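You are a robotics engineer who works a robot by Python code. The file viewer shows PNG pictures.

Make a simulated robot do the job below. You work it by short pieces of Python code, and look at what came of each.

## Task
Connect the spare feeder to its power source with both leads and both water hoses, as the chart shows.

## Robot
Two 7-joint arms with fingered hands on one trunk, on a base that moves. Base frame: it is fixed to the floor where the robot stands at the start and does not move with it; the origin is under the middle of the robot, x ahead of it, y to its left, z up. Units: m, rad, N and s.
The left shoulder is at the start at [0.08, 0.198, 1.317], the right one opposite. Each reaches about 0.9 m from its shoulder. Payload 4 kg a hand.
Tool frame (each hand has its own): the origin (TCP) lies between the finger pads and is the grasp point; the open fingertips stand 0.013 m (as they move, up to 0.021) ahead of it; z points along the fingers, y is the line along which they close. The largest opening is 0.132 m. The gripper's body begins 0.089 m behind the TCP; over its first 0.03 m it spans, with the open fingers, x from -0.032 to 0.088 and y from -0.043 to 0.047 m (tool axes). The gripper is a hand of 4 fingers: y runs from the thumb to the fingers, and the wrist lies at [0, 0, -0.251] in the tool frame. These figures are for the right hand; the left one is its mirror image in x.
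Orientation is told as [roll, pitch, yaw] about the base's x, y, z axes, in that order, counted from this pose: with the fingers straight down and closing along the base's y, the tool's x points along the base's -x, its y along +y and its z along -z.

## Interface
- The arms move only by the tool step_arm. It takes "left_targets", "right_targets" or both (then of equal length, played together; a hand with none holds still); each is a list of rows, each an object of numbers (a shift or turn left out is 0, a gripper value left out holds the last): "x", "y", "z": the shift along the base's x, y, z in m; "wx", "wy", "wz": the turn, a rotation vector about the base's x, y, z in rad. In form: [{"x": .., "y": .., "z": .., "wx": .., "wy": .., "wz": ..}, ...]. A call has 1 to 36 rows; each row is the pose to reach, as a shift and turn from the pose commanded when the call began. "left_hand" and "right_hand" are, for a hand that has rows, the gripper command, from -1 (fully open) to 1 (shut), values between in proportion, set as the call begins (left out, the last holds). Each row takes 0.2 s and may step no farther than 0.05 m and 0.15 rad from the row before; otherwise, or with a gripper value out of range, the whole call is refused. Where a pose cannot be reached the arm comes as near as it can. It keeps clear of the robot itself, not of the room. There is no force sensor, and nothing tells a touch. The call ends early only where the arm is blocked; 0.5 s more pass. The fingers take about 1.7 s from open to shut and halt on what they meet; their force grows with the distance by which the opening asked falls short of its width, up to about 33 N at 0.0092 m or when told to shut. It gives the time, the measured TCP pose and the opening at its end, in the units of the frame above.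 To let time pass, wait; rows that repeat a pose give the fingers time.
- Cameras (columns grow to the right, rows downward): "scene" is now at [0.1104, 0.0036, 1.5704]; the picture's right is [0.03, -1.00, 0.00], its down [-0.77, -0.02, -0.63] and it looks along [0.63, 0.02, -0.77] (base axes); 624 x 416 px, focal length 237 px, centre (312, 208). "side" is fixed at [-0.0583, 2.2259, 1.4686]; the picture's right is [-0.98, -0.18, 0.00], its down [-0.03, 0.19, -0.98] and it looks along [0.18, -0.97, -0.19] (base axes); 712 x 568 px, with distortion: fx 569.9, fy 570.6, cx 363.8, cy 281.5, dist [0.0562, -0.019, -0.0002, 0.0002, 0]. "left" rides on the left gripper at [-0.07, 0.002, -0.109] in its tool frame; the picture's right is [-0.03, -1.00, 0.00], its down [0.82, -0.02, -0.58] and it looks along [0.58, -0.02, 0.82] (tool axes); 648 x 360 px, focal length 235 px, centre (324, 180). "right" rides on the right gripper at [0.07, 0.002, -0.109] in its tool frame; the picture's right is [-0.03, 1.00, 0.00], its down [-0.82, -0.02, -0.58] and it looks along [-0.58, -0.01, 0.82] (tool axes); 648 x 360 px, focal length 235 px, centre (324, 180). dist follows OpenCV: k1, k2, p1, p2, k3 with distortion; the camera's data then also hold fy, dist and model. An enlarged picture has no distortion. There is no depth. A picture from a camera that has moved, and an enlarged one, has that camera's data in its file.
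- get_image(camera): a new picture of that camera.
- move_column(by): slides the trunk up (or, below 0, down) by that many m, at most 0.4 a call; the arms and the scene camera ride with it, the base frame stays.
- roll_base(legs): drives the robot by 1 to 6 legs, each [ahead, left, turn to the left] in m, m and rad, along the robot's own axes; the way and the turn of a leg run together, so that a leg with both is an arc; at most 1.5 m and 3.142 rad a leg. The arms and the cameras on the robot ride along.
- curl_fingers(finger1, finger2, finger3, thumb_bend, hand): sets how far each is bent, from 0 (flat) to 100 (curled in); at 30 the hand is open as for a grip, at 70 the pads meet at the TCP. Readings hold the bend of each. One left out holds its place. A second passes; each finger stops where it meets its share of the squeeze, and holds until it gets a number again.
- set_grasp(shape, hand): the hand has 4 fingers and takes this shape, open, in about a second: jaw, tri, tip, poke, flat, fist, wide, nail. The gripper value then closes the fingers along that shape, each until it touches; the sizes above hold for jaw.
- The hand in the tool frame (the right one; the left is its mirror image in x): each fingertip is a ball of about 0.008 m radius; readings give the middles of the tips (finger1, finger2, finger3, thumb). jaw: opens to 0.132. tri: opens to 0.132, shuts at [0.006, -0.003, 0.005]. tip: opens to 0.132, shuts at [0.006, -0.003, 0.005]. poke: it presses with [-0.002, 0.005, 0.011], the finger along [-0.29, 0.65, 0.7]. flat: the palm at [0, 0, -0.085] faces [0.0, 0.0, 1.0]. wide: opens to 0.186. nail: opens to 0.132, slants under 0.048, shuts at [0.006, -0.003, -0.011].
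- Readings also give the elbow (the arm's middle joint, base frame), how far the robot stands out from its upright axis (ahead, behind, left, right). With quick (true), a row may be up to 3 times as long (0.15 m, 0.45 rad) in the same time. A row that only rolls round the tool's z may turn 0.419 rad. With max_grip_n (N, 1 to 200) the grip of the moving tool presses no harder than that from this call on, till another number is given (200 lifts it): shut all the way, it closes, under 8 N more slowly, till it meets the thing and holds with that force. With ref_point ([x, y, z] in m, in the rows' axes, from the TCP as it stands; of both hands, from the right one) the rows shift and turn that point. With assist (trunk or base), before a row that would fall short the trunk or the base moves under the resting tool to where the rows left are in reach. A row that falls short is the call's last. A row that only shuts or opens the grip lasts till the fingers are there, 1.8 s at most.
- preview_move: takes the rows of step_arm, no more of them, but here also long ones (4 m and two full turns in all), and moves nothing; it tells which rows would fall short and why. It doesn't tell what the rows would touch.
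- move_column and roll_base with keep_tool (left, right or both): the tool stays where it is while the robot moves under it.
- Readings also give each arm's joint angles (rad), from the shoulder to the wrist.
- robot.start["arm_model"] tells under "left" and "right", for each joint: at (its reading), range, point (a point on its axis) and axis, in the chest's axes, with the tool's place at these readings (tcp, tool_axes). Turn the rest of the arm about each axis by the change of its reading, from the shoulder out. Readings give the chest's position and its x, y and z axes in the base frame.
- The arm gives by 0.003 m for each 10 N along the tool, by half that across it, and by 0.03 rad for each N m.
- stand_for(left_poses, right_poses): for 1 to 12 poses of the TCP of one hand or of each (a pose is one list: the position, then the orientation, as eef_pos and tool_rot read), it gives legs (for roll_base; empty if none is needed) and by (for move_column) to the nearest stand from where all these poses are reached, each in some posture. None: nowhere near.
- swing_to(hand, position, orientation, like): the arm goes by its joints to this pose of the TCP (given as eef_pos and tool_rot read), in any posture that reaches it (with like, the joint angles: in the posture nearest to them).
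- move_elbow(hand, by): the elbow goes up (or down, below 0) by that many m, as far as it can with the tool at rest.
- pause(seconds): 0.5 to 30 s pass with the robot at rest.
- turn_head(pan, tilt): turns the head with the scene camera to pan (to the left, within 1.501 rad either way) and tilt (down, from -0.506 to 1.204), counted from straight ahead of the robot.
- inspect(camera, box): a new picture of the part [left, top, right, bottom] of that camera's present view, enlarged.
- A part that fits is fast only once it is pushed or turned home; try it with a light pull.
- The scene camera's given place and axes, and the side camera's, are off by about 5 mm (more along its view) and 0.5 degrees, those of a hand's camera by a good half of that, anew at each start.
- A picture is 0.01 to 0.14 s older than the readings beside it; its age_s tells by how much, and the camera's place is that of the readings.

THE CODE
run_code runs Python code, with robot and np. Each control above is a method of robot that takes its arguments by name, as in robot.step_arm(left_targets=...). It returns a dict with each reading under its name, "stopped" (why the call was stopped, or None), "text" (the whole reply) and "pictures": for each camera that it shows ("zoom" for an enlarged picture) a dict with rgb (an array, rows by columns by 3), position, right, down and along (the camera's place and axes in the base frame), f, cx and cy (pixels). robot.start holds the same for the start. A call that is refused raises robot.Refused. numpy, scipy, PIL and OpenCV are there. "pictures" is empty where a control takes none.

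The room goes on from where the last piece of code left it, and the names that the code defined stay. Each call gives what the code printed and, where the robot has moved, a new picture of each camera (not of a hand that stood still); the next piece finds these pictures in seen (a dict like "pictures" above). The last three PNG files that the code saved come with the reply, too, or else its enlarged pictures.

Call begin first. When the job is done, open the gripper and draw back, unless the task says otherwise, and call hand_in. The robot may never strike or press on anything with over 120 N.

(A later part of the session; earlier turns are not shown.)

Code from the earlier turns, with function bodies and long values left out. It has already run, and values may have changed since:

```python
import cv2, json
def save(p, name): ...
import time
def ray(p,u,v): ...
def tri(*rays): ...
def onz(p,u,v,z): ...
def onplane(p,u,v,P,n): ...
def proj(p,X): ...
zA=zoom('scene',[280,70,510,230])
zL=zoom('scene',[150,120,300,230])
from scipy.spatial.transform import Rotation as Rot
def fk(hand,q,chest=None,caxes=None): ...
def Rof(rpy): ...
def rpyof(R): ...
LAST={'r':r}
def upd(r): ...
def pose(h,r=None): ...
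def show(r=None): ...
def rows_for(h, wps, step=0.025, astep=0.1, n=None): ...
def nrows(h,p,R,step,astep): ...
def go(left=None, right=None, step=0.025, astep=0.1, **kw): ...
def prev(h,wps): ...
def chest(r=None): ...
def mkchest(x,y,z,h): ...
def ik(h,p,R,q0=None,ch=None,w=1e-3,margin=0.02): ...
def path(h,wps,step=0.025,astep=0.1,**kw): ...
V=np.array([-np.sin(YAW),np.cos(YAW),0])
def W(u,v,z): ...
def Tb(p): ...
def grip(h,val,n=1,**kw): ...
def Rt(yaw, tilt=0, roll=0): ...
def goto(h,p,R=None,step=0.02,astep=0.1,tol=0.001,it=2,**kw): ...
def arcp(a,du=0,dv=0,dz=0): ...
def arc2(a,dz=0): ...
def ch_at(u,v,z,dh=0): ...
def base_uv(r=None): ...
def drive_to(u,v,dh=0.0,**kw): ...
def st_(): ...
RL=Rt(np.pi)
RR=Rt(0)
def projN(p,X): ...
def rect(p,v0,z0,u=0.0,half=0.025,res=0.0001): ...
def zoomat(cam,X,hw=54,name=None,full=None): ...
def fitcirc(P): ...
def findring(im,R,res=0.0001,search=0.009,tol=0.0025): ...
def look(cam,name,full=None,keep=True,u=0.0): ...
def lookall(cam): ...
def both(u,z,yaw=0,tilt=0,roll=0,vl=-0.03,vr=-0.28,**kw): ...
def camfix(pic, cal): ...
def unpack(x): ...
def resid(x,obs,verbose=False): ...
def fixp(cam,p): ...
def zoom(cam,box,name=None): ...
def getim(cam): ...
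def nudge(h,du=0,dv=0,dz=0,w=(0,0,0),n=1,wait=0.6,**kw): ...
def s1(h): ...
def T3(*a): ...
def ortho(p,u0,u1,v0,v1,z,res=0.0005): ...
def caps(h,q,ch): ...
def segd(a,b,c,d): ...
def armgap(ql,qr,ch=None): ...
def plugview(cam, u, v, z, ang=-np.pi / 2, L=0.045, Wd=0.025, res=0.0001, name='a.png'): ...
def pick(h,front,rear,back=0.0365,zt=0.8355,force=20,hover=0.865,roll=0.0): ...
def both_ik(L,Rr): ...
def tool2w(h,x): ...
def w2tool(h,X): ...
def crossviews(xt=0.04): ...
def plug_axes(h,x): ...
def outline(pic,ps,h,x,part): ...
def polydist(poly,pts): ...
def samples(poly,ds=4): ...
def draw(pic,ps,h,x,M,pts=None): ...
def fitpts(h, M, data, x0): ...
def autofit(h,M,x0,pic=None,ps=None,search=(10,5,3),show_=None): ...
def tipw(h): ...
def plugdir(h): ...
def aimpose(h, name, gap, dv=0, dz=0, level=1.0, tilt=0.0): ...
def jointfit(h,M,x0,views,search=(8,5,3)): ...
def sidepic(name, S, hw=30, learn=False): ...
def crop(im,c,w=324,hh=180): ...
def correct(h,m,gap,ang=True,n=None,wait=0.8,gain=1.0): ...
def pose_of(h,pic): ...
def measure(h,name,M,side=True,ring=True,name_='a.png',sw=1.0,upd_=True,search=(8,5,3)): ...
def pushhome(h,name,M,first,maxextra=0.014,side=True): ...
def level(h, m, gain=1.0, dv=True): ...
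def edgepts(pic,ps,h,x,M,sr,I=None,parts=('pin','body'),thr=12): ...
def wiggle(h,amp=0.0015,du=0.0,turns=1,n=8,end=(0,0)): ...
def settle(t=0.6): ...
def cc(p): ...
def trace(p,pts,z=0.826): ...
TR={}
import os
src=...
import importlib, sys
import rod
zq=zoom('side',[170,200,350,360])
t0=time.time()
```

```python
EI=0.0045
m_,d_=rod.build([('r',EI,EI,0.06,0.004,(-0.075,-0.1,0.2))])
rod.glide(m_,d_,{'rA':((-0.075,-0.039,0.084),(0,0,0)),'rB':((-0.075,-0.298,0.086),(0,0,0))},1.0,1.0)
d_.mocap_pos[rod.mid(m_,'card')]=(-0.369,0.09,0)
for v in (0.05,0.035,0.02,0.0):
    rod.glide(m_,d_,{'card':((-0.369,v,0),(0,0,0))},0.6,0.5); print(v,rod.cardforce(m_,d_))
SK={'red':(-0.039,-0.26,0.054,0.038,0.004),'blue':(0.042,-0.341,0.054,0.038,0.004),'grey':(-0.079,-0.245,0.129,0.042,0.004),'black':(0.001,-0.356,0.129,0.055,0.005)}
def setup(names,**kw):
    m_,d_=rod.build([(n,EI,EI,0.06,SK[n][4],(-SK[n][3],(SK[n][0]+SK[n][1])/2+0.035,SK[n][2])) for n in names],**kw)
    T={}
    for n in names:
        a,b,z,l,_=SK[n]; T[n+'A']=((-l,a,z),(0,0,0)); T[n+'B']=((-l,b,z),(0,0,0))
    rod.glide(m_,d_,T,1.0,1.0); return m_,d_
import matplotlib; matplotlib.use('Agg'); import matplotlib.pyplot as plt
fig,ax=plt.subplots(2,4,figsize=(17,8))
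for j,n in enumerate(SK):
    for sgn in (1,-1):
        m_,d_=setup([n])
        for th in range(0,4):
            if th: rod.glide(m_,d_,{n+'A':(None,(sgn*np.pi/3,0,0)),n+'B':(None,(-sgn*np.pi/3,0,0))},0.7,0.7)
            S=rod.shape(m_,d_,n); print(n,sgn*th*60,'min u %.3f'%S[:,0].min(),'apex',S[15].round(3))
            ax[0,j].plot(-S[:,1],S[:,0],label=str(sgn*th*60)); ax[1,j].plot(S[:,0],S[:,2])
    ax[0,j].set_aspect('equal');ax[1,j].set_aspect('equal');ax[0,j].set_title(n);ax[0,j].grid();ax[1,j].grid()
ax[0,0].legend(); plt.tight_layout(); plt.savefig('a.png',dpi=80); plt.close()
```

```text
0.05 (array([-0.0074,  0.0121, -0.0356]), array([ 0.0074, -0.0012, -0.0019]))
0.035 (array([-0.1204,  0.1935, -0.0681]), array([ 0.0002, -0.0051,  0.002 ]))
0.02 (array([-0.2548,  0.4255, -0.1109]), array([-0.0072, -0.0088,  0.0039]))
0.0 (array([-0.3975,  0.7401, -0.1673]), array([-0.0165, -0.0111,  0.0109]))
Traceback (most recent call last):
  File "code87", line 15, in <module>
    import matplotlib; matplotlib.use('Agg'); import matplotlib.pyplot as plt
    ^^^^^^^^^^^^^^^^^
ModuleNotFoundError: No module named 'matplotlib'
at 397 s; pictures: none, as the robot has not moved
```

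```python
COL=dict(red=(220,30,30),blue=(30,60,220),grey=(120,120,120),black=(0,0,0))
def canvas():
    im=np.full((460,1000,3),255,np.uint8)
    for u in np.arange(-0.4,0.05,0.05):
        cv2.line(im,tv((u,0.25,0)),tv((u,-0.45,0)),(230,230,230),1); cv2.line(im,sv((u,0,0)),sv((u,0,0.35)),(230,230,230),1)
    for v0,v1 in ((0.128,-0.128),(-0.18,-0.42)): cv2.rectangle(im,tv((0,v0,0)),tv((0.04,v1,0)),(90,90,90),-1)
    cv2.rectangle(im,sv((0,0,0)),sv((0.03,0,0.235)),(90,90,90),-1); cv2.line(im,sv((-0.395,0,0)),sv((0,0,0)),(150,100,0),2)
    cv2.line(im,tv((-0.395,0.25,0)),tv((-0.395,-0.45,0)),(150,100,0),1); cv2.circle(im,tv((-0.047,-0.272,0)),10,(0,0,0),1)
    return im
def tv(p): return (int(220-p[1]*850),int(45-p[0]*850))
def sv(p): return (int(960+p[0]*850),int(400-p[2]*850))
def drawS(im,S,c,t=2):
    cv2.polylines(im,[np.array([tv(p) for p in S])],False,c,t); cv2.polylines(im,[np.array([sv(p) for p in S])],False,c,t)
def drawcard(im,p,yaw,c=(0,160,0)):
    R=Rot.from_rotvec([0,0,yaw]).as_matrix(); f=lambda *x: np.array(p)+R@np.array(x)
    drawS(im,[f(0,-.21,0),f(.197,-.21,0),f(.197,.21,0),f(0,.21,0),f(0,-.21,0),f(.15,-.21,.26),f(.15,.21,.26),f(0,.21,0)],c,1)
    for y in (-.125,.125): drawS(im,[f(0,y,0),f(.188,y,0),f(.122,y,.21),f(0,y,0)],c,2)
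ims=[]
for n in SK:
    im=canvas(); drawcard(im,(-0.338,-0.011,0),0)
    for sgn in (1,-1):
        m_,d_=setup([n])
        for th in range(0,4):
            if th: rod.glide(m_,d_,{n+'A':(None,(sgn*np.pi/3,0,0)),n+'B':(None,(-sgn*np.pi/3,0,0))},0.6,0.6)
            S=rod.shape(m_,d_,n); print(n,sgn*th*60,'min u %.3f'%S[:,0].min(),'apex',S[15].round(3))
            drawS(im,S,(200*(sgn>0)*(th>0),60*th,200*(sgn<0)*(th>0)),1+(th==0))
    ims.append(im)
save(cv2.resize(np.vstack([np.hstack(ims[:2]),np.hstack(ims[2:])]),None,fx=0.8,fy=0.8,interpolation=cv2.INTER_AREA),'a.png')
```

```text
red 0 min u -0.293 apex [-0.293 -0.149  0.004]
red 60 min u -0.293 apex [-0.293 -0.15   0.004]
red 120 min u -0.292 apex [-0.292 -0.15   0.004]
red 180 min u -0.293 apex [-0.293 -0.149  0.028]
red 0 min u -0.293 apex [-0.293 -0.149  0.004]
red -60 min u -0.292 apex [-0.292 -0.15   0.004]
red -120 min u -0.292 apex [-0.292 -0.15   0.004]
red -180 min u -0.290 apex [-0.29  -0.15   0.004]
blue 0 min u -0.242 apex [-0.242 -0.149  0.004]
blue 60 min u -0.246 apex [-0.246 -0.149  0.036]
blue 120 min u -0.231 apex [-0.231 -0.149  0.093]
blue 180 min u -0.173 apex [-0.173 -0.149  0.136]
blue 0 min u -0.242 apex [-0.242 -0.149  0.004]
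blue -60 min u -0.240 apex [-0.24  -0.15   0.004]
blue -120 min u -0.235 apex [-0.235 -0.15   0.004]
blue -180 min u -0.223 apex [-0.223 -0.15   0.004]
grey 0 min u -0.285 apex [-0.285 -0.162  0.023]
grey 60 min u -0.292 apex [-0.292 -0.162  0.036]
grey 120 min u -0.297 apex [-0.297 -0.162  0.051]
grey 180 min u -0.301 apex [-0.301 -0.162  0.064]
grey 0 min u -0.285 apex [-0.285 -0.162  0.023]
grey -60 min u -0.277 apex [-0.277 -0.162  0.008]
grey -120 min u -0.274 apex [-0.274 -0.162  0.004]
grey -180 min u -0.273 apex [-0.273 -0.162  0.004]
black 0 min u -0.261 apex [-0.261 -0.177  0.051]
black 60 min u -0.274 apex [-0.274 -0.177  0.1  ]
black 120 min u -0.266 apex [-0.266 -0.177  0.154]
black 180 min u -0.227 apex [-0.227 -0.177  0.203]
black 0 min u -0.261 apex [-0.261 -0.177  0.051]
black -60 min u -0.234 apex [-0.234 -0.177  0.013]
black -120 min u -0.216 apex [-0.216 -0.178  0.005]
black -180 min u -0.198 apex [-0.198 -0.178  0.005]
at 397 s; pictures: a.png
```

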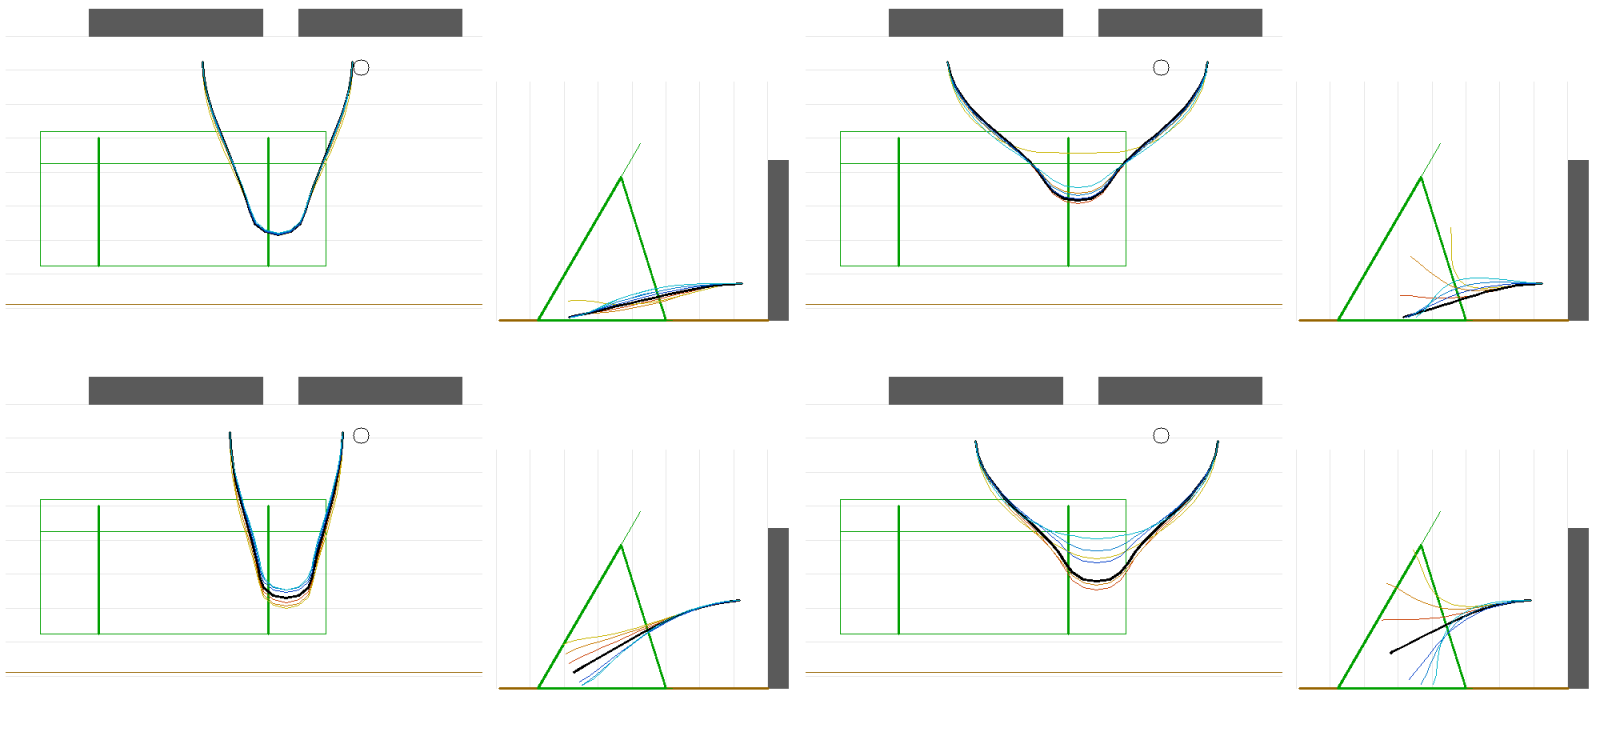

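```python
import copy
def cardpose(phi,tu,tv_):
    R=Rot.from_rotvec([0,0,-np.radians(phi)]).as_matrix(); return np.array([-0.25+tu,-0.011+tv_,0])+R@[-0.048,0,0],-np.radians(phi)
BASE={n:setup([n],fric=0.3) for n in SK}
def tryside(n,p,yaw,side):
    m_,d0=BASE[n]; d_=copy.copy(d0); i=rod.mid(m_,'card'); R=Rot.from_rotvec([0,0,yaw]).as_matrix()
    d_.mocap_quat[i]=rod.q(Rot.from_rotvec([0,0,yaw]))
    # side +1: loop in the bay (left of the gusset); -1: loop right of it
    off=np.array([0,-side*0.09,0])
    d_.mocap_pos[i]=p+off+np.array([-0.15,0,0]); rod.glide(m_,d_,{'card':(p+off+np.array([-0.03,0,0]),(0,0,0))},0.3,0.0)
    rod.glide(m_,d_,{'card':(p,(0,0,0))},0.6,0.6)
    return rod.cardforce(m_,d_),rod.shape(m_,d_,n)
t0=time.time()
for phi,tu,tv_ in ((0,-0.043,0),(25,-0.042,0),(25,-0.035,-0.02),(15,-0.044,0)):
    p,yaw=cardpose(phi,tu,tv_); print('pose',phi,tu,tv_,p)
    for n in SK:
        s=''
        for side in (1,-1):
            (F,T),S=tryside(n,p,yaw,side); s+='  side %+d F %s Tz %.3f apex %s'%(side,F.round(2),T[2],S[15].round(2))
        print('  ',n,s)
print(time.time()-t0)
```

```text
pose 0 -0.043 0 [-0.341 -0.011  0.   ]
   red   side +1 F [-0.69 -1.64 -0.28] Tz -0.226 apex [-0.26 -0.11  0.01]  side -1 F [-0.54  1.14 -0.23] Tz 0.031 apex [-0.28 -0.17  0.01]
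   blue   side +1 F [-0.87 -2.88 -0.16] Tz -0.361 apex [-0.19 -0.11  0.02]  side -1 F [-0.72  2.02 -0.24] Tz 0.086 apex [-0.21 -0.17  0.01]
   grey   side +1 F [-0.48 -1.25 -0.28] Tz -0.151 apex [-0.26 -0.1   0.02]  side -1 F [-0.16  0.57 -0.07] Tz 0.021 apex [-0.28 -0.18  0.02]
   black   side +1 F [-0.58 -0.81 -0.84] Tz -0.149 apex [-0.15 -0.13  0.01]  side -1 F [-0.46  1.03 -0.18] Tz 0.014 apex [-0.25 -0.19  0.05]
pose 25 -0.042 0 [-0.3355  0.0093  0.    ]
   red   side +1 F [-0.27 -0.62 -0.14] Tz -0.029 apex [-0.29 -0.13  0.01]  side -1 F [-0.39  1.48 -0.12] Tz -0.022 apex [-0.27 -0.21  0.02]
   blue   side +1 F [-0.34 -0.73 -0.14] Tz -0.077 apex [-0.24 -0.14  0.01]  side -1 F [-0.47 -0.61 -0.18] Tz -0.090 apex [-0.24 -0.14  0.01]
   grey   side +1 F [-0.21 -0.47 -0.11] Tz -0.026 apex [-0.28 -0.13  0.02]  side -1 F [-0.12  0.86 -0.11] Tz -0.003 apex [-0.28 -0.21  0.04]
   black   side +1 F [-0.77 -0.92 -0.48] Tz -0.130 apex [-0.24 -0.15  0.06]  side -1 F [-0.77  0.94 -0.44] Tz -0.099 apex [-0.25 -0.2   0.06]
pose 25 -0.035 -0.02 [-0.3285 -0.0107  0.    ]
   red   side +1 F [-0.19 -0.34 -0.12] Tz -0.015 apex [-0.29 -0.14  0.01]  side -1 F [-0.65  1.5   0.03] Tz -0.065 apex [-0.25 -0.23  0.04]
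   blue   side +1 F [-0.06 -0.11 -0.07] Tz -0.014 apex [-0.24 -0.15  0.01]  side -1 F [-0.08 -0.1  -0.08] Tz -0.015 apex [-0.24 -0.15  0.01]
   grey   side +1 F [-0.14 -0.31 -0.07] Tz -0.012 apex [-0.28 -0.14  0.02]  side -1 F [-0.16  1.12 -0.17] Tz -0.006 apex [-0.27 -0.23  0.05]
   black   side +1 F [-0.41 -1.15 -0.24] Tz -0.084 apex [-0.25 -0.16  0.05]  side -1 F [-0.98  0.8  -0.61] Tz -0.133 apex [-0.24 -0.21  0.07]
pose 15 -0.044 0 [-0.3404  0.0014  0.    ]
   red   side +1 F [-0.29 -0.94 -0.15] Tz -0.060 apex [-0.28 -0.12  0.01]  side -1 F [-0.44  1.39 -0.21] Tz 0.007 apex [-0.27 -0.2   0.02]
   blue   side +1 F [-0.55 -1.57 -0.25] Tz -0.170 apex [-0.23 -0.13  0.01]  side -1 F [-1.35  1.41 -0.29] Tz -0.125 apex [-0.21 -0.18  0.02]
   grey   side +1 F [-0.15 -0.75 -0.08] Tz -0.038 apex [-0.27 -0.12  0.02]  side -1 F [-0.14  0.78 -0.1 ] Tz 0.012 apex [-0.28 -0.2   0.03]
   black   side +1 F [-0.65 -0.66 -0.63] Tz -0.134 apex [-0.2  -0.15  0.01]  side -1 F [-0.42  1.5  -0.25] Tz -0.003 apex [-0.25 -0.2   0.07]
54.613747358322144
at 397 s; pictures: none, as the robot has not moved
```

```python
TZ=0.819
r=go(left=(W(-0.08,0.02,1.16),RL),right=(W(-0.08,-0.30,1.16),RR),step=0.02)
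r=drive_to(-0.76,-0.45)
ANG=np.radians(53)
r=path('right',[(W(-0.16,-0.50,1.05),Rt(ANG*0.6)),(W(-0.165,-0.43,0.97),Rt(ANG))],right_hand=0.25)
r=go(left=(W(-0.17,-0.2,1.16),RL))
r=go(right=(W(-0.142,-0.31,0.915),Rt(ANG)),step=0.015); r=settle(1.2); st_()
f,_=plugview('right',-0.152,-0.315,TZ+0.012,ang=ANG)
```

```text
left off by [-0.0004  0.0037 -0.0059] 0.002
right off by [-0.0019  0.0017 -0.0042] 0.003
base [-0.758  -0.4497 -0.005 ]
left off by [-0.0015 -0.004  -0.0006] 0.002
right off by [-0.0066 -0.0501  0.0243] 0.004
left uvz [-0.1725 -0.2023  1.1574] rotvec(u,v,z) [ 0.001  0.002 -0.   ] w 0.0363 q [0.096, 0.305, 1.361, 0.319, 2.053, 2.627, 0.393] elbow [-0.467 -0.231  1.321]
right uvz [-0.1507 -0.3599  0.9351] rotvec(u,v,z) [ 0.004 -0.     0.923] w 0.0504 q [-0.499, 1.103, -0.063, 0.281, 2.681, 1.571, 0.675] elbow [-0.409 -0.5    1.299]
base [-0.758  -0.4497 -0.005 ] chest z 1.4288 t 409.9
at 410 s; pictures: scene, right, left, side, a.png
```

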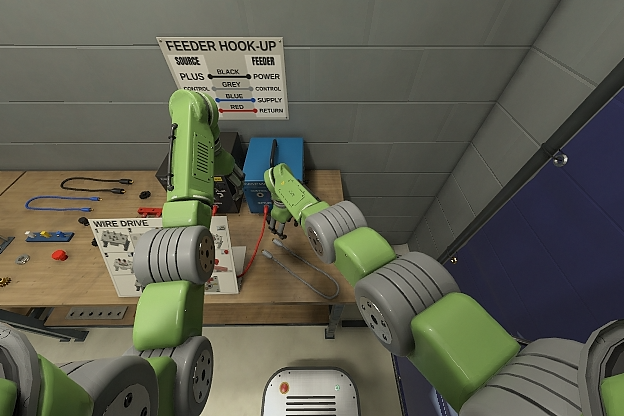

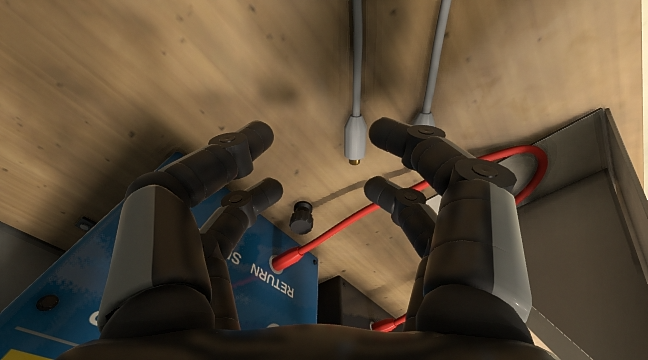

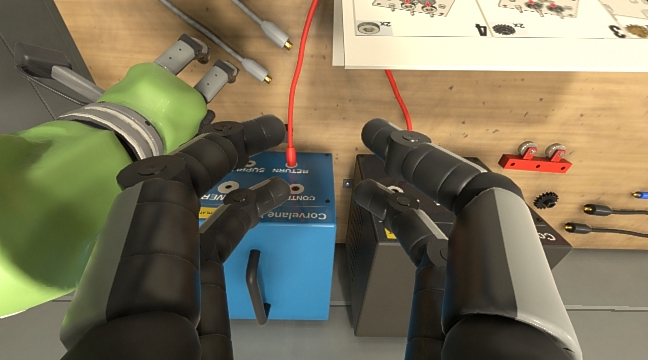

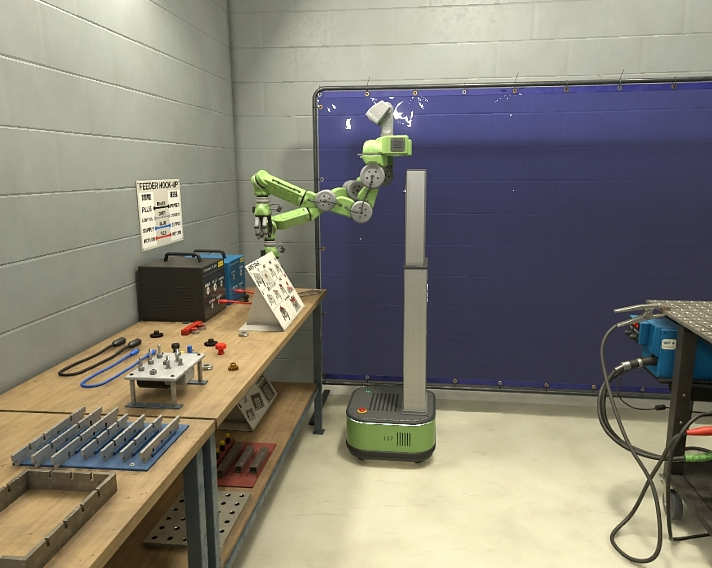

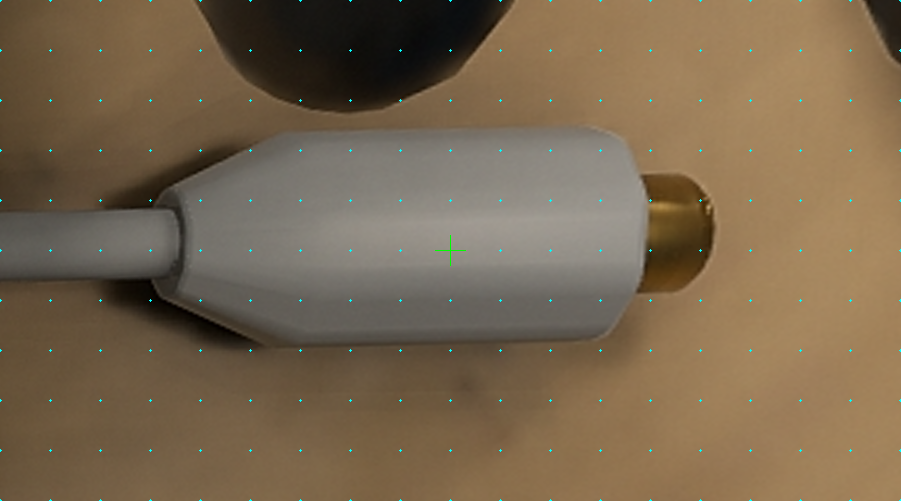

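```python
g1f,g1r=f(590,233.5),f(270,240); print(g1f,g1r)
GREY=dict(pin=[(0.0003,0.0057),(0.001,0.006),(0.0105,0.006)],body=[(0.010,0.0108),(0.042,0.0108),(0.0523,0.0053)],Lp=0.010,L=0.0523)
r=go(left=(W(-0.11,-0.17,1.14),RL))
r=drive_to(-0.70,-0.41,keep_tool='both')
r=upd(robot.move_column(by=-0.06,keep_tool='both')); r=settle(0.5); st_()
r=go(right=(W(-0.15,-0.32,0.90),Rt(ANG)),step=0.015); r=settle(1.0); s1('right')
f,_=plugview('right',-0.152,-0.315,TZ+0.011,ang=ANG)
```

```text
[-0.1449 -0.3028  0.831 ] [-0.1636 -0.3288  0.831 ]
left off by [ 0.002  -0.0008  0.0041] 0.008
base [-0.7029 -0.4063 -0.005 ]
left uvz [-0.1058 -0.1735  1.145 ] rotvec(u,v,z) [-0.     0.001  0.003] w 0.0363 q [0.075, 0.358, 1.307, 0.346, 2.004, 2.688, 0.363] elbow [-0.401 -0.194  1.301]
right uvz [-0.1526 -0.3621  0.9368] rotvec(u,v,z) [ 0.004 -0.003  0.918] w 0.0504 q [-0.48, 0.333, 0.744, 0.579, 2.468, 2.026, 0.454] elbow [-0.426 -0.506  1.199]
base [-0.7029 -0.4063 -0.005 ] chest z 1.4077 t 417.3
right [-0.1503 -0.3206  0.9016] [-0.     0.003  0.927] w 0.0504 elb z 1.206 chest z 1.4077
at 420 s; pictures: scene, right, left, side, a.png
```

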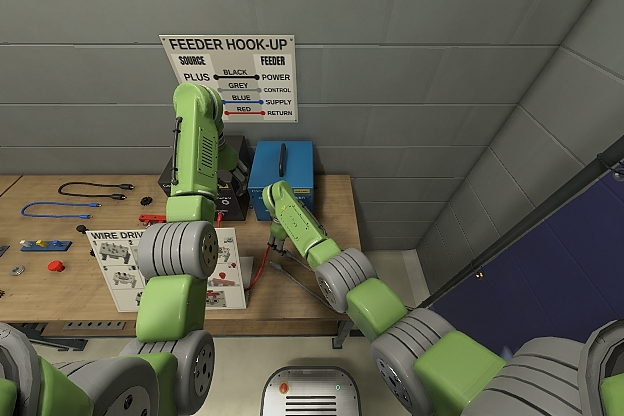

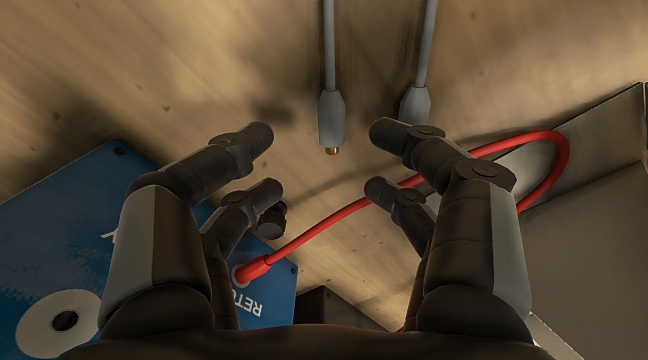

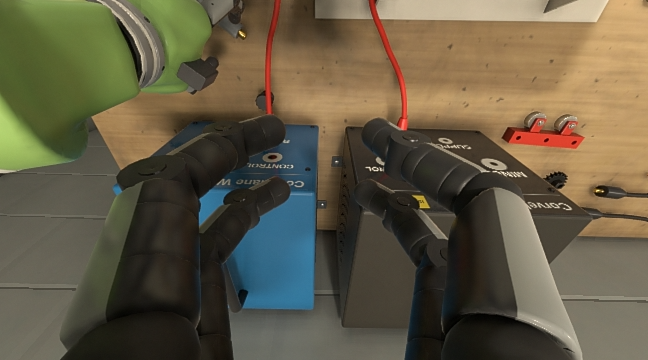

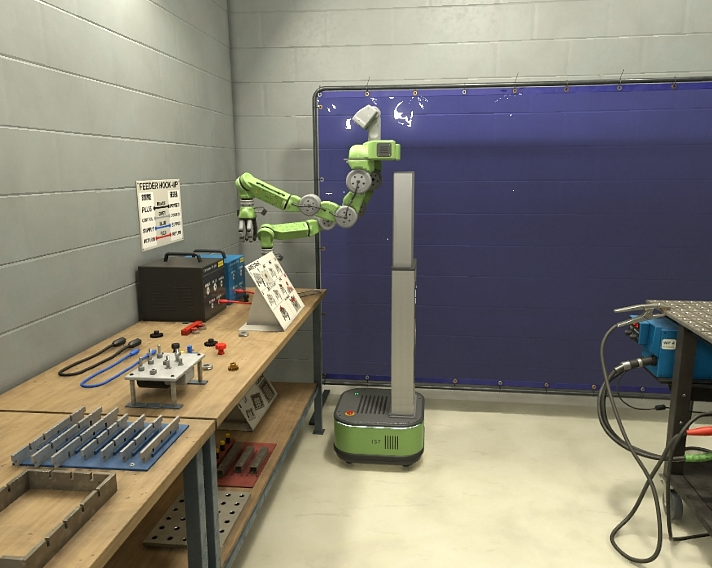

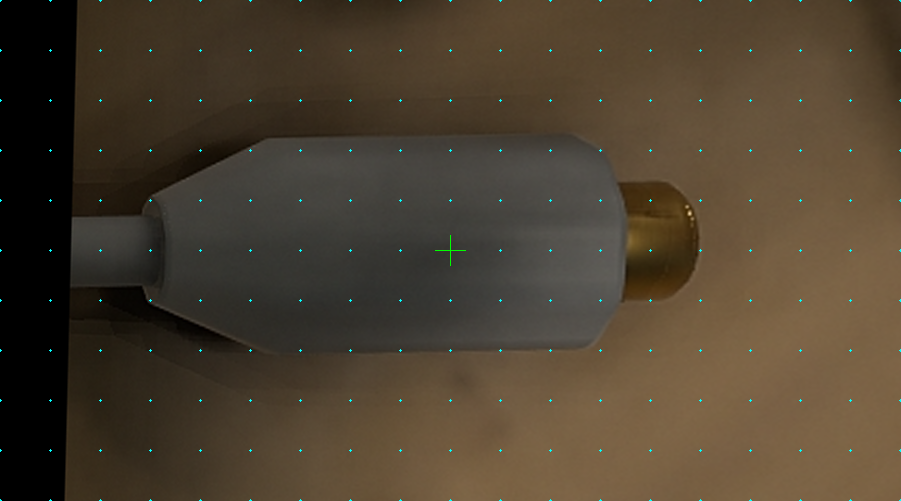

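```python
r=grip('right',0.38)
pick('right',f(578,241),f(268,246),back=0.0375,zt=0.8355)
```

```text
grasp at [-0.1671 -0.3345] ang 0.941
right off by [ 0.0015 -0.0031  0.0011] 0.007
right [-0.1685 -0.3341  0.8421] [-0.003 -0.     0.941] w 0.0409 elb z 1.181 chest z 1.4077
right [-0.1669 -0.334   0.8344] [ 0.005 -0.001  0.943] w 0.0409 elb z 1.182 chest z 1.4077
right [-0.1667 -0.3352  0.8379] [0.004 0.001 0.943] w 0.005 elb z 1.182 chest z 1.4077
[[0.0183, 0.0111, 0.0061], [-0.0175, 0.0164, 0.0045], [-0.0179, -0.0156, 0.0039], [0.0182, -0.0093, 0.0057]]
right [-0.1675 -0.3337  0.851 ] [ 0.005 -0.001  0.943] w 0.005 elb z 1.180 chest z 1.4077
[[0.0183, 0.0111, 0.0061], [-0.0175, 0.0164, 0.0045], [-0.0179, -0.0156, 0.0039], [0.0182, -0.0093, 0.0057]]
at 433 s; pictures: scene, right, side, a.png, b.png
```

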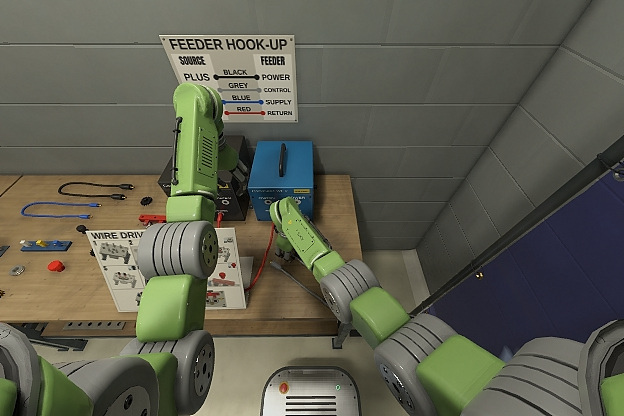

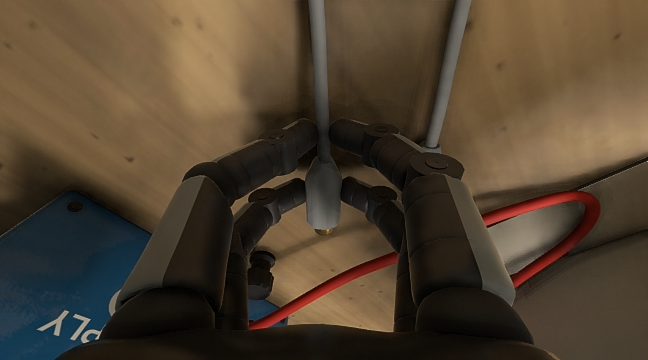

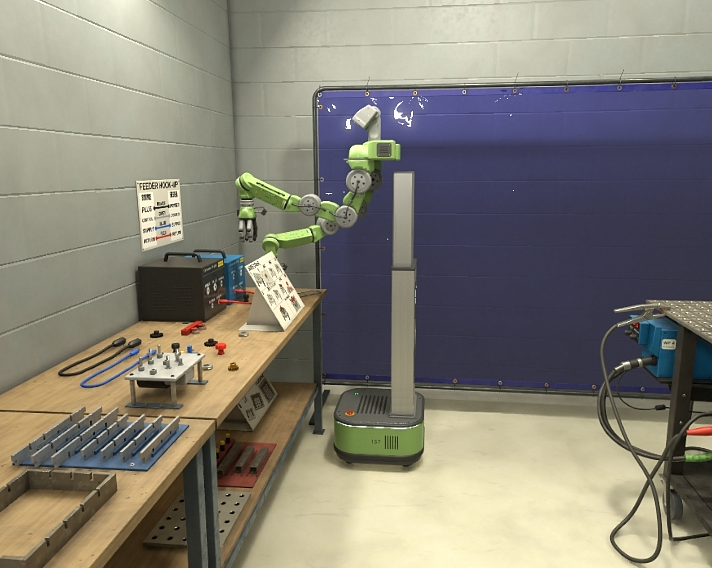

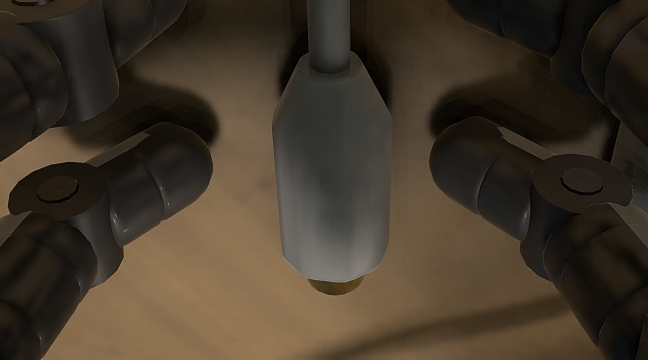

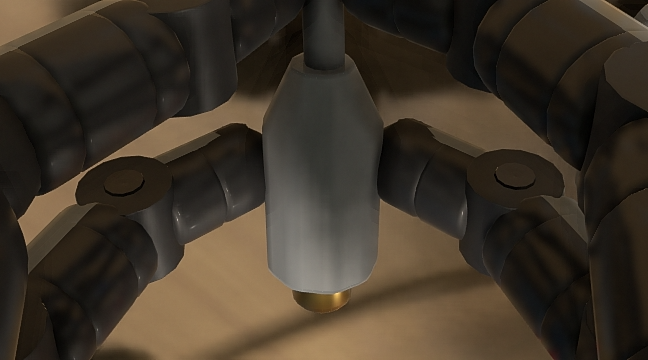

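```python
r=go(right=(W(-0.15,-0.37,0.885),Rt(0.8)),step=0.008,astep=0.04)
r=go(right=(W(-0.105,-0.465,0.895),Rt(0.35)),step=0.01,astep=0.05)
L=(W(-0.205,-0.28,0.92),Rt(np.pi+ANG))
ql,e,ea=ik('left',*L,q0=[-0.2,0,1,0.8,2.3,2.2,2.0]); print(ql,e,armgap(ql,LAST['r']['right_joint angles']))
r=path('left',[(W(-0.14,-0.29,1.12),Rt(np.pi+0.3)),(W(-0.19,-0.30,1.02),Rt(np.pi+0.7)),(W(-0.205,-0.29,0.92),Rt(np.pi+ANG))],step=0.02,left_hand=0.38); r=settle(1.0); st_()
f,_=plugview('left',-0.21,-0.28,TZ+0.011,ang=ANG)
```

```text
[-0.1627 -0.207   1.0301  0.9229  2.3836  2.1693  1.9028] 1.4456838850505834e-06 [(np.float64(0.091), 'f1', 'f1'), (np.float64(0.097), 'f1', 'palm'), (np.float64(0.097), 'fore', 'fore')]
left uvz [-0.205  -0.2897  0.9217] rotvec(u,v,z) [0.004 0.002 0.923] w 0.0403 q [-0.187, -0.129, 0.862, 1.054, 2.337, 2.238, 1.881] elbow [-0.506 -0.231  1.146]
right uvz [-0.1055 -0.4657  0.8961] rotvec(u,v,z) [ 0.002 -0.008  0.351] w 0.005 q [-0.267, 0.436, 0.494, 0.63, 2.543, 1.878, 0.885] elbow [-0.405 -0.546  1.186]
base [-0.7029 -0.4063 -0.005 ] chest z 1.4126 t 443.4
at 443 s; pictures: scene, right, left, side, a.png
```

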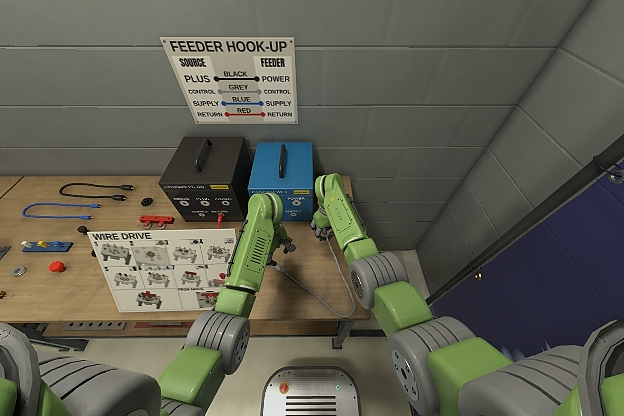

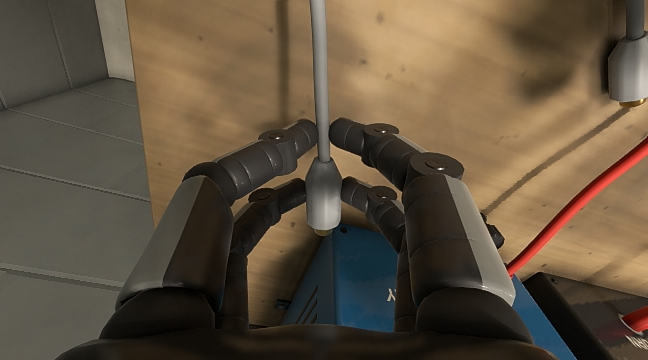

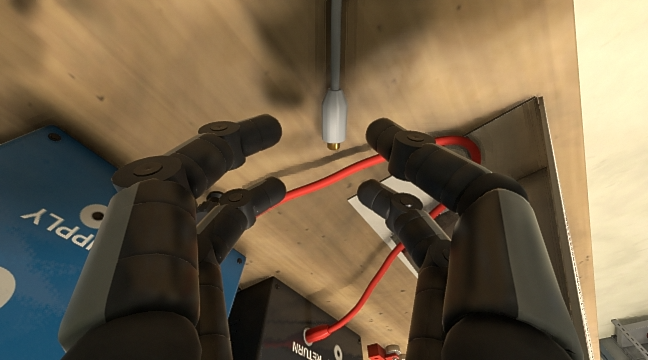

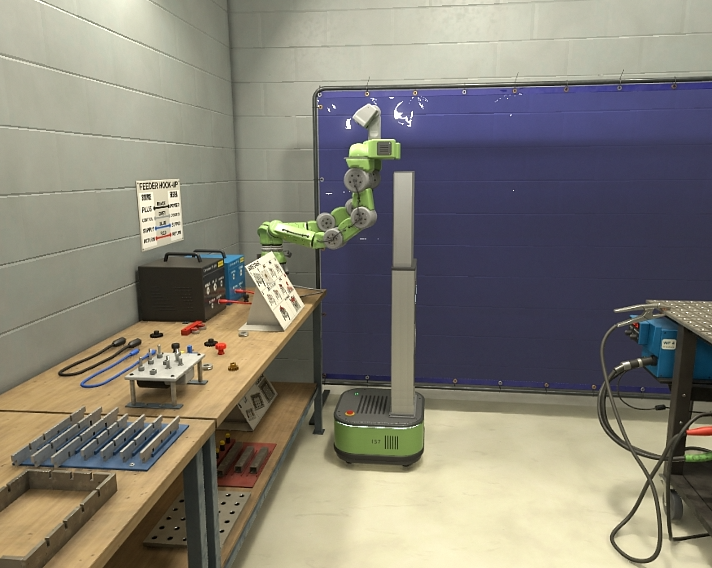

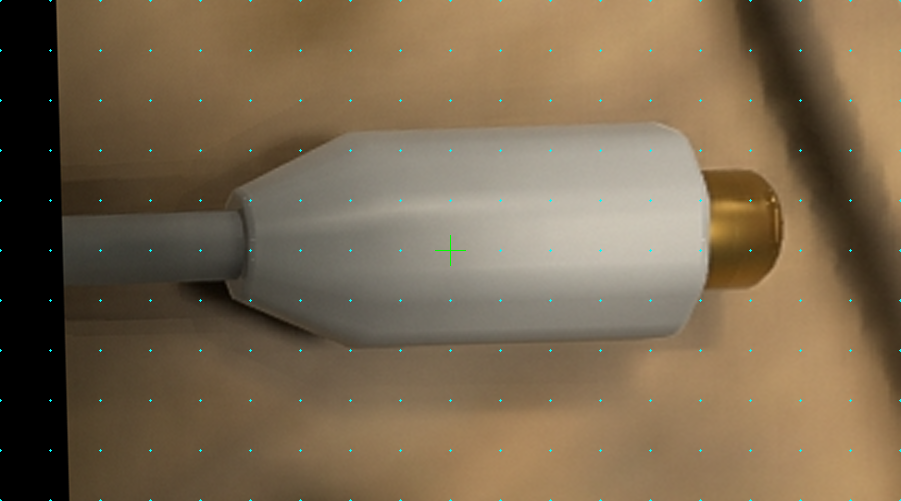

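```python
pick('left',f(662,230),f(347,240),back=0.0375,zt=0.8355)
```

```text
grasp at [-0.2204 -0.2925] ang 0.957
left off by [-0.0027  0.0002  0.0016] 0.006
left [-0.2199 -0.2921  0.8414] [-0.003 -0.003  0.961] w 0.0403 elb z 1.120 chest z 1.4126
left [-0.2209 -0.2907  0.8343] [-0.001  0.     0.955] w 0.0405 elb z 1.118 chest z 1.4126
left [-0.2221 -0.2922  0.8358] [-0.001  0.     0.955] w 0.0042 elb z 1.118 chest z 1.4122
[[-0.0182, 0.0125, 0.0068], [0.0184, 0.0187, 0.006], [0.0181, -0.0185, 0.0063], [-0.0183, -0.0084, 0.007]]
left [-0.2204 -0.294   0.8504] [-0.001  0.     0.955] w 0.0037 elb z 1.120 chest z 1.413
[[-0.0175, 0.0116, 0.0063], [0.0186, 0.0152, 0.0059], [0.0179, -0.0153, 0.0053], [-0.0182, -0.0075, 0.0062]]
at 454 s; pictures: scene, left, side, a.png, b.png
```

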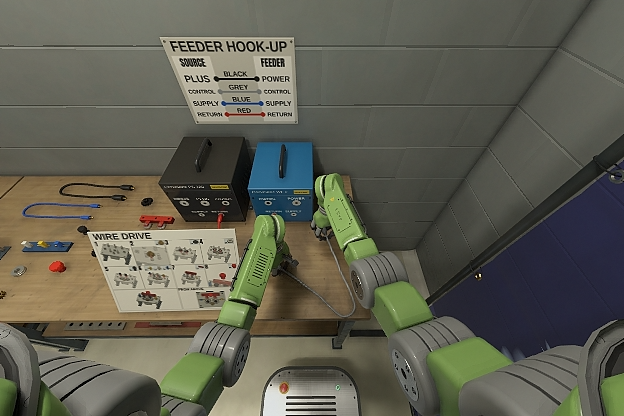

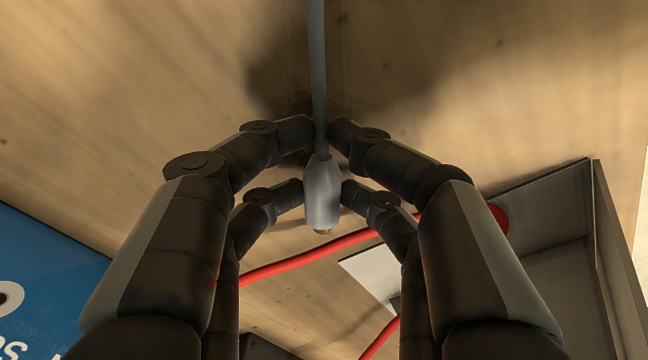

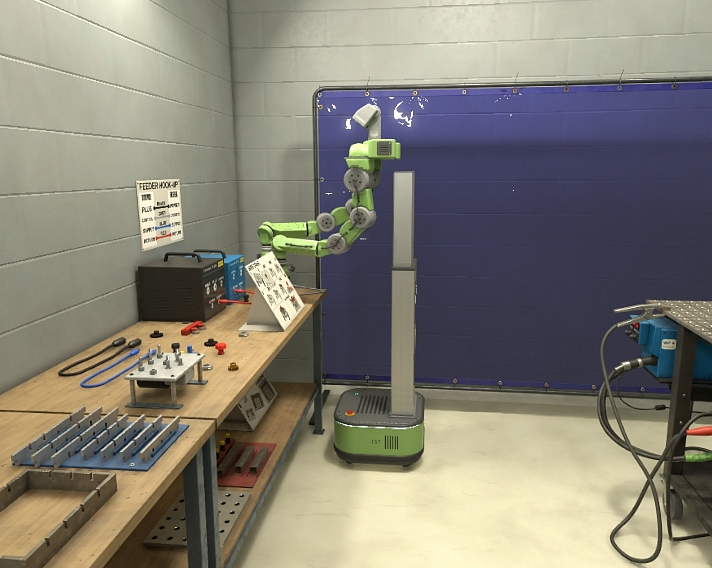

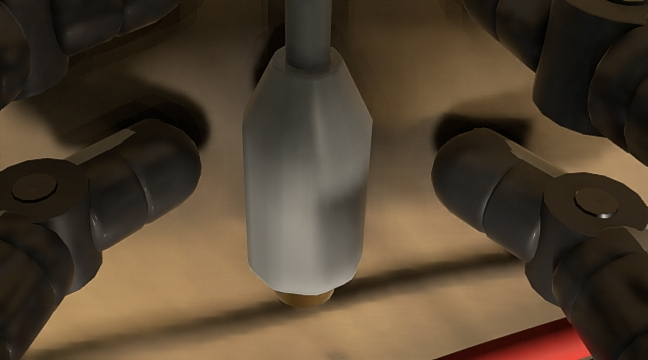

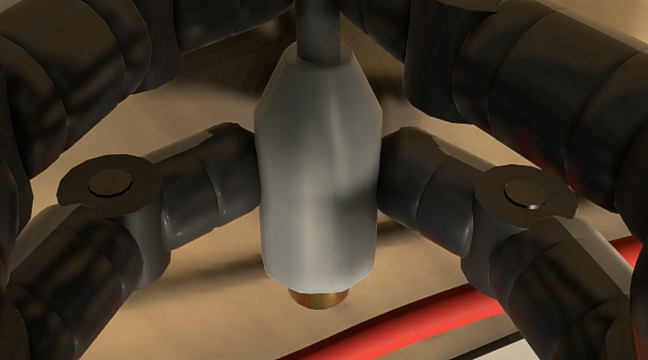

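```python
r=go(left=(W(-0.21,-0.295,0.93),Rt(np.pi+0.85)),right=(W(-0.11,-0.47,0.96),Rt(0.35)),step=0.01,astep=0.05)
r=go(left=(W(-0.09,-0.29,1.0),RL),right=(W(-0.09,-0.46,1.0),RR),step=0.01,astep=0.05); r=settle(1.5); st_()
zs=zoom('scene',[220,190,400,330],'a.png'); zk=zoom('side',[210,225,340,335],'b.png')
```

```text
right off by [-0.0002 -0.0022 -0.0022] 0.004
left uvz [-0.0906 -0.292   1.0007] rotvec(u,v,z) [ 0.     0.001 -0.004] w 0.0036 q [-0.15, 0.368, 0.805, 0.614, 2.342, 2.236, 0.923] elbow [-0.398 -0.246  1.225]
right uvz [-0.0905 -0.4574  1.001 ] rotvec(u,v,z) [0.003 0.001 0.003] w 0.005 q [-0.274, 0.473, 0.66, 0.651, 2.347, 2.232, 1.044] elbow [-0.387 -0.543  1.225]
base [-0.7029 -0.4063 -0.005 ] chest z 1.4118 t 462.0
at 462 s; pictures: scene, right, left, side, a.png, b.png
```

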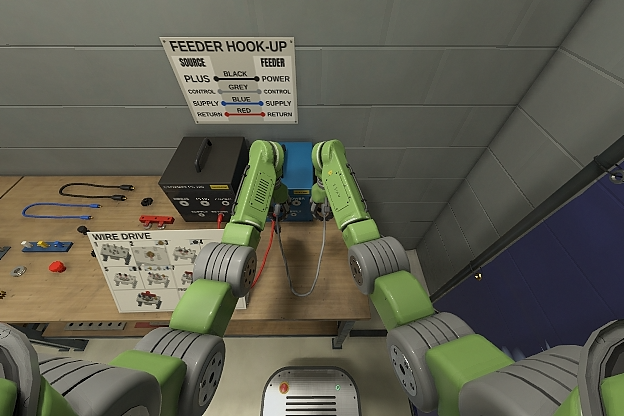

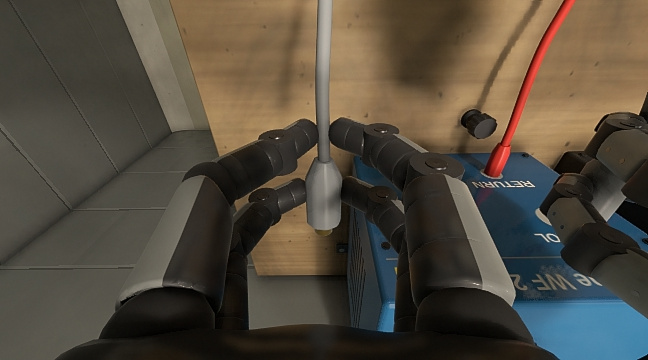

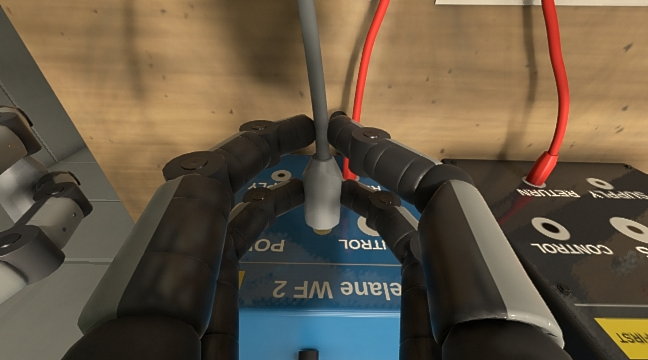

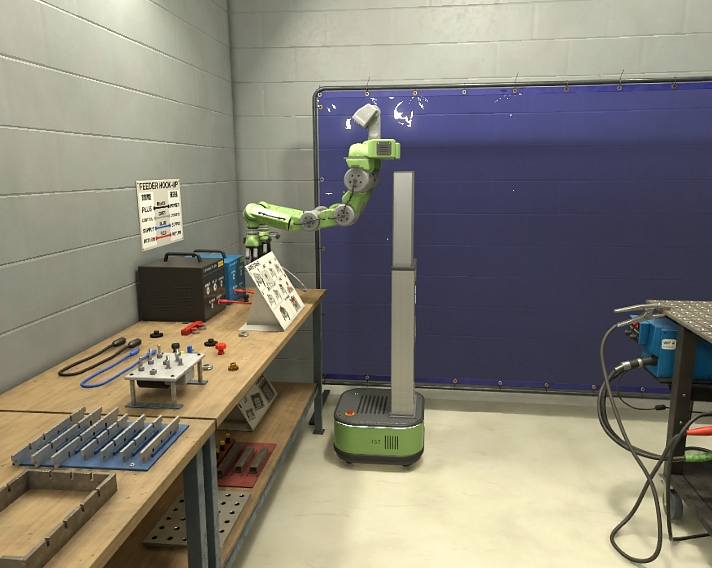

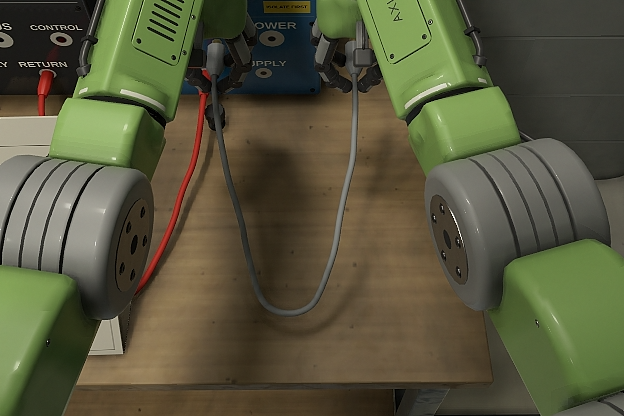

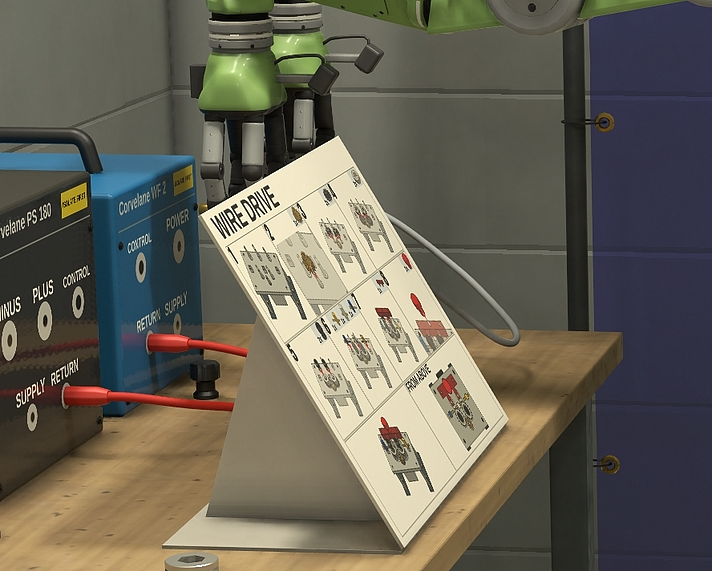

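```python
print('apex',T3(ray(zs,290,313),ray(zk,514,343)))
zs0,zk0=zs,zk
r=nudge('right',dv=-0.22,n=15,wait=1.0); s1('right'); zs1=zoom('scene',[220,190,400,330])
r=settle(30); r=settle(30)
r=nudge('right',dv=0.22,n=15,wait=2.0); s1('right')
zs2=zoom('scene',[220,190,400,330]); zk2=zoom('side',[210,225,340,335])
save(np.hstack([zs1['rgb'],(zs0['rgb']*0.5+zs2['rgb']*0.5)]),'a.png'); save(zk0['rgb']*0.5+zk2['rgb']*0.5,'b.png')
```

```text
apex (array([-0.3281, -0.3774,  0.8629]), [0.0038, 0.0038])
right [-0.0922 -0.6788  1.0001] [0.003 0.002 0.001] w 0.0048 elb z 1.224 chest z 1.417
right [-0.0899 -0.4589  1.0011] [0.002 0.002 0.002] w 0.0046 elb z 1.221 chest z 1.4167
at 533 s; pictures: scene, side, a.png, b.png
```

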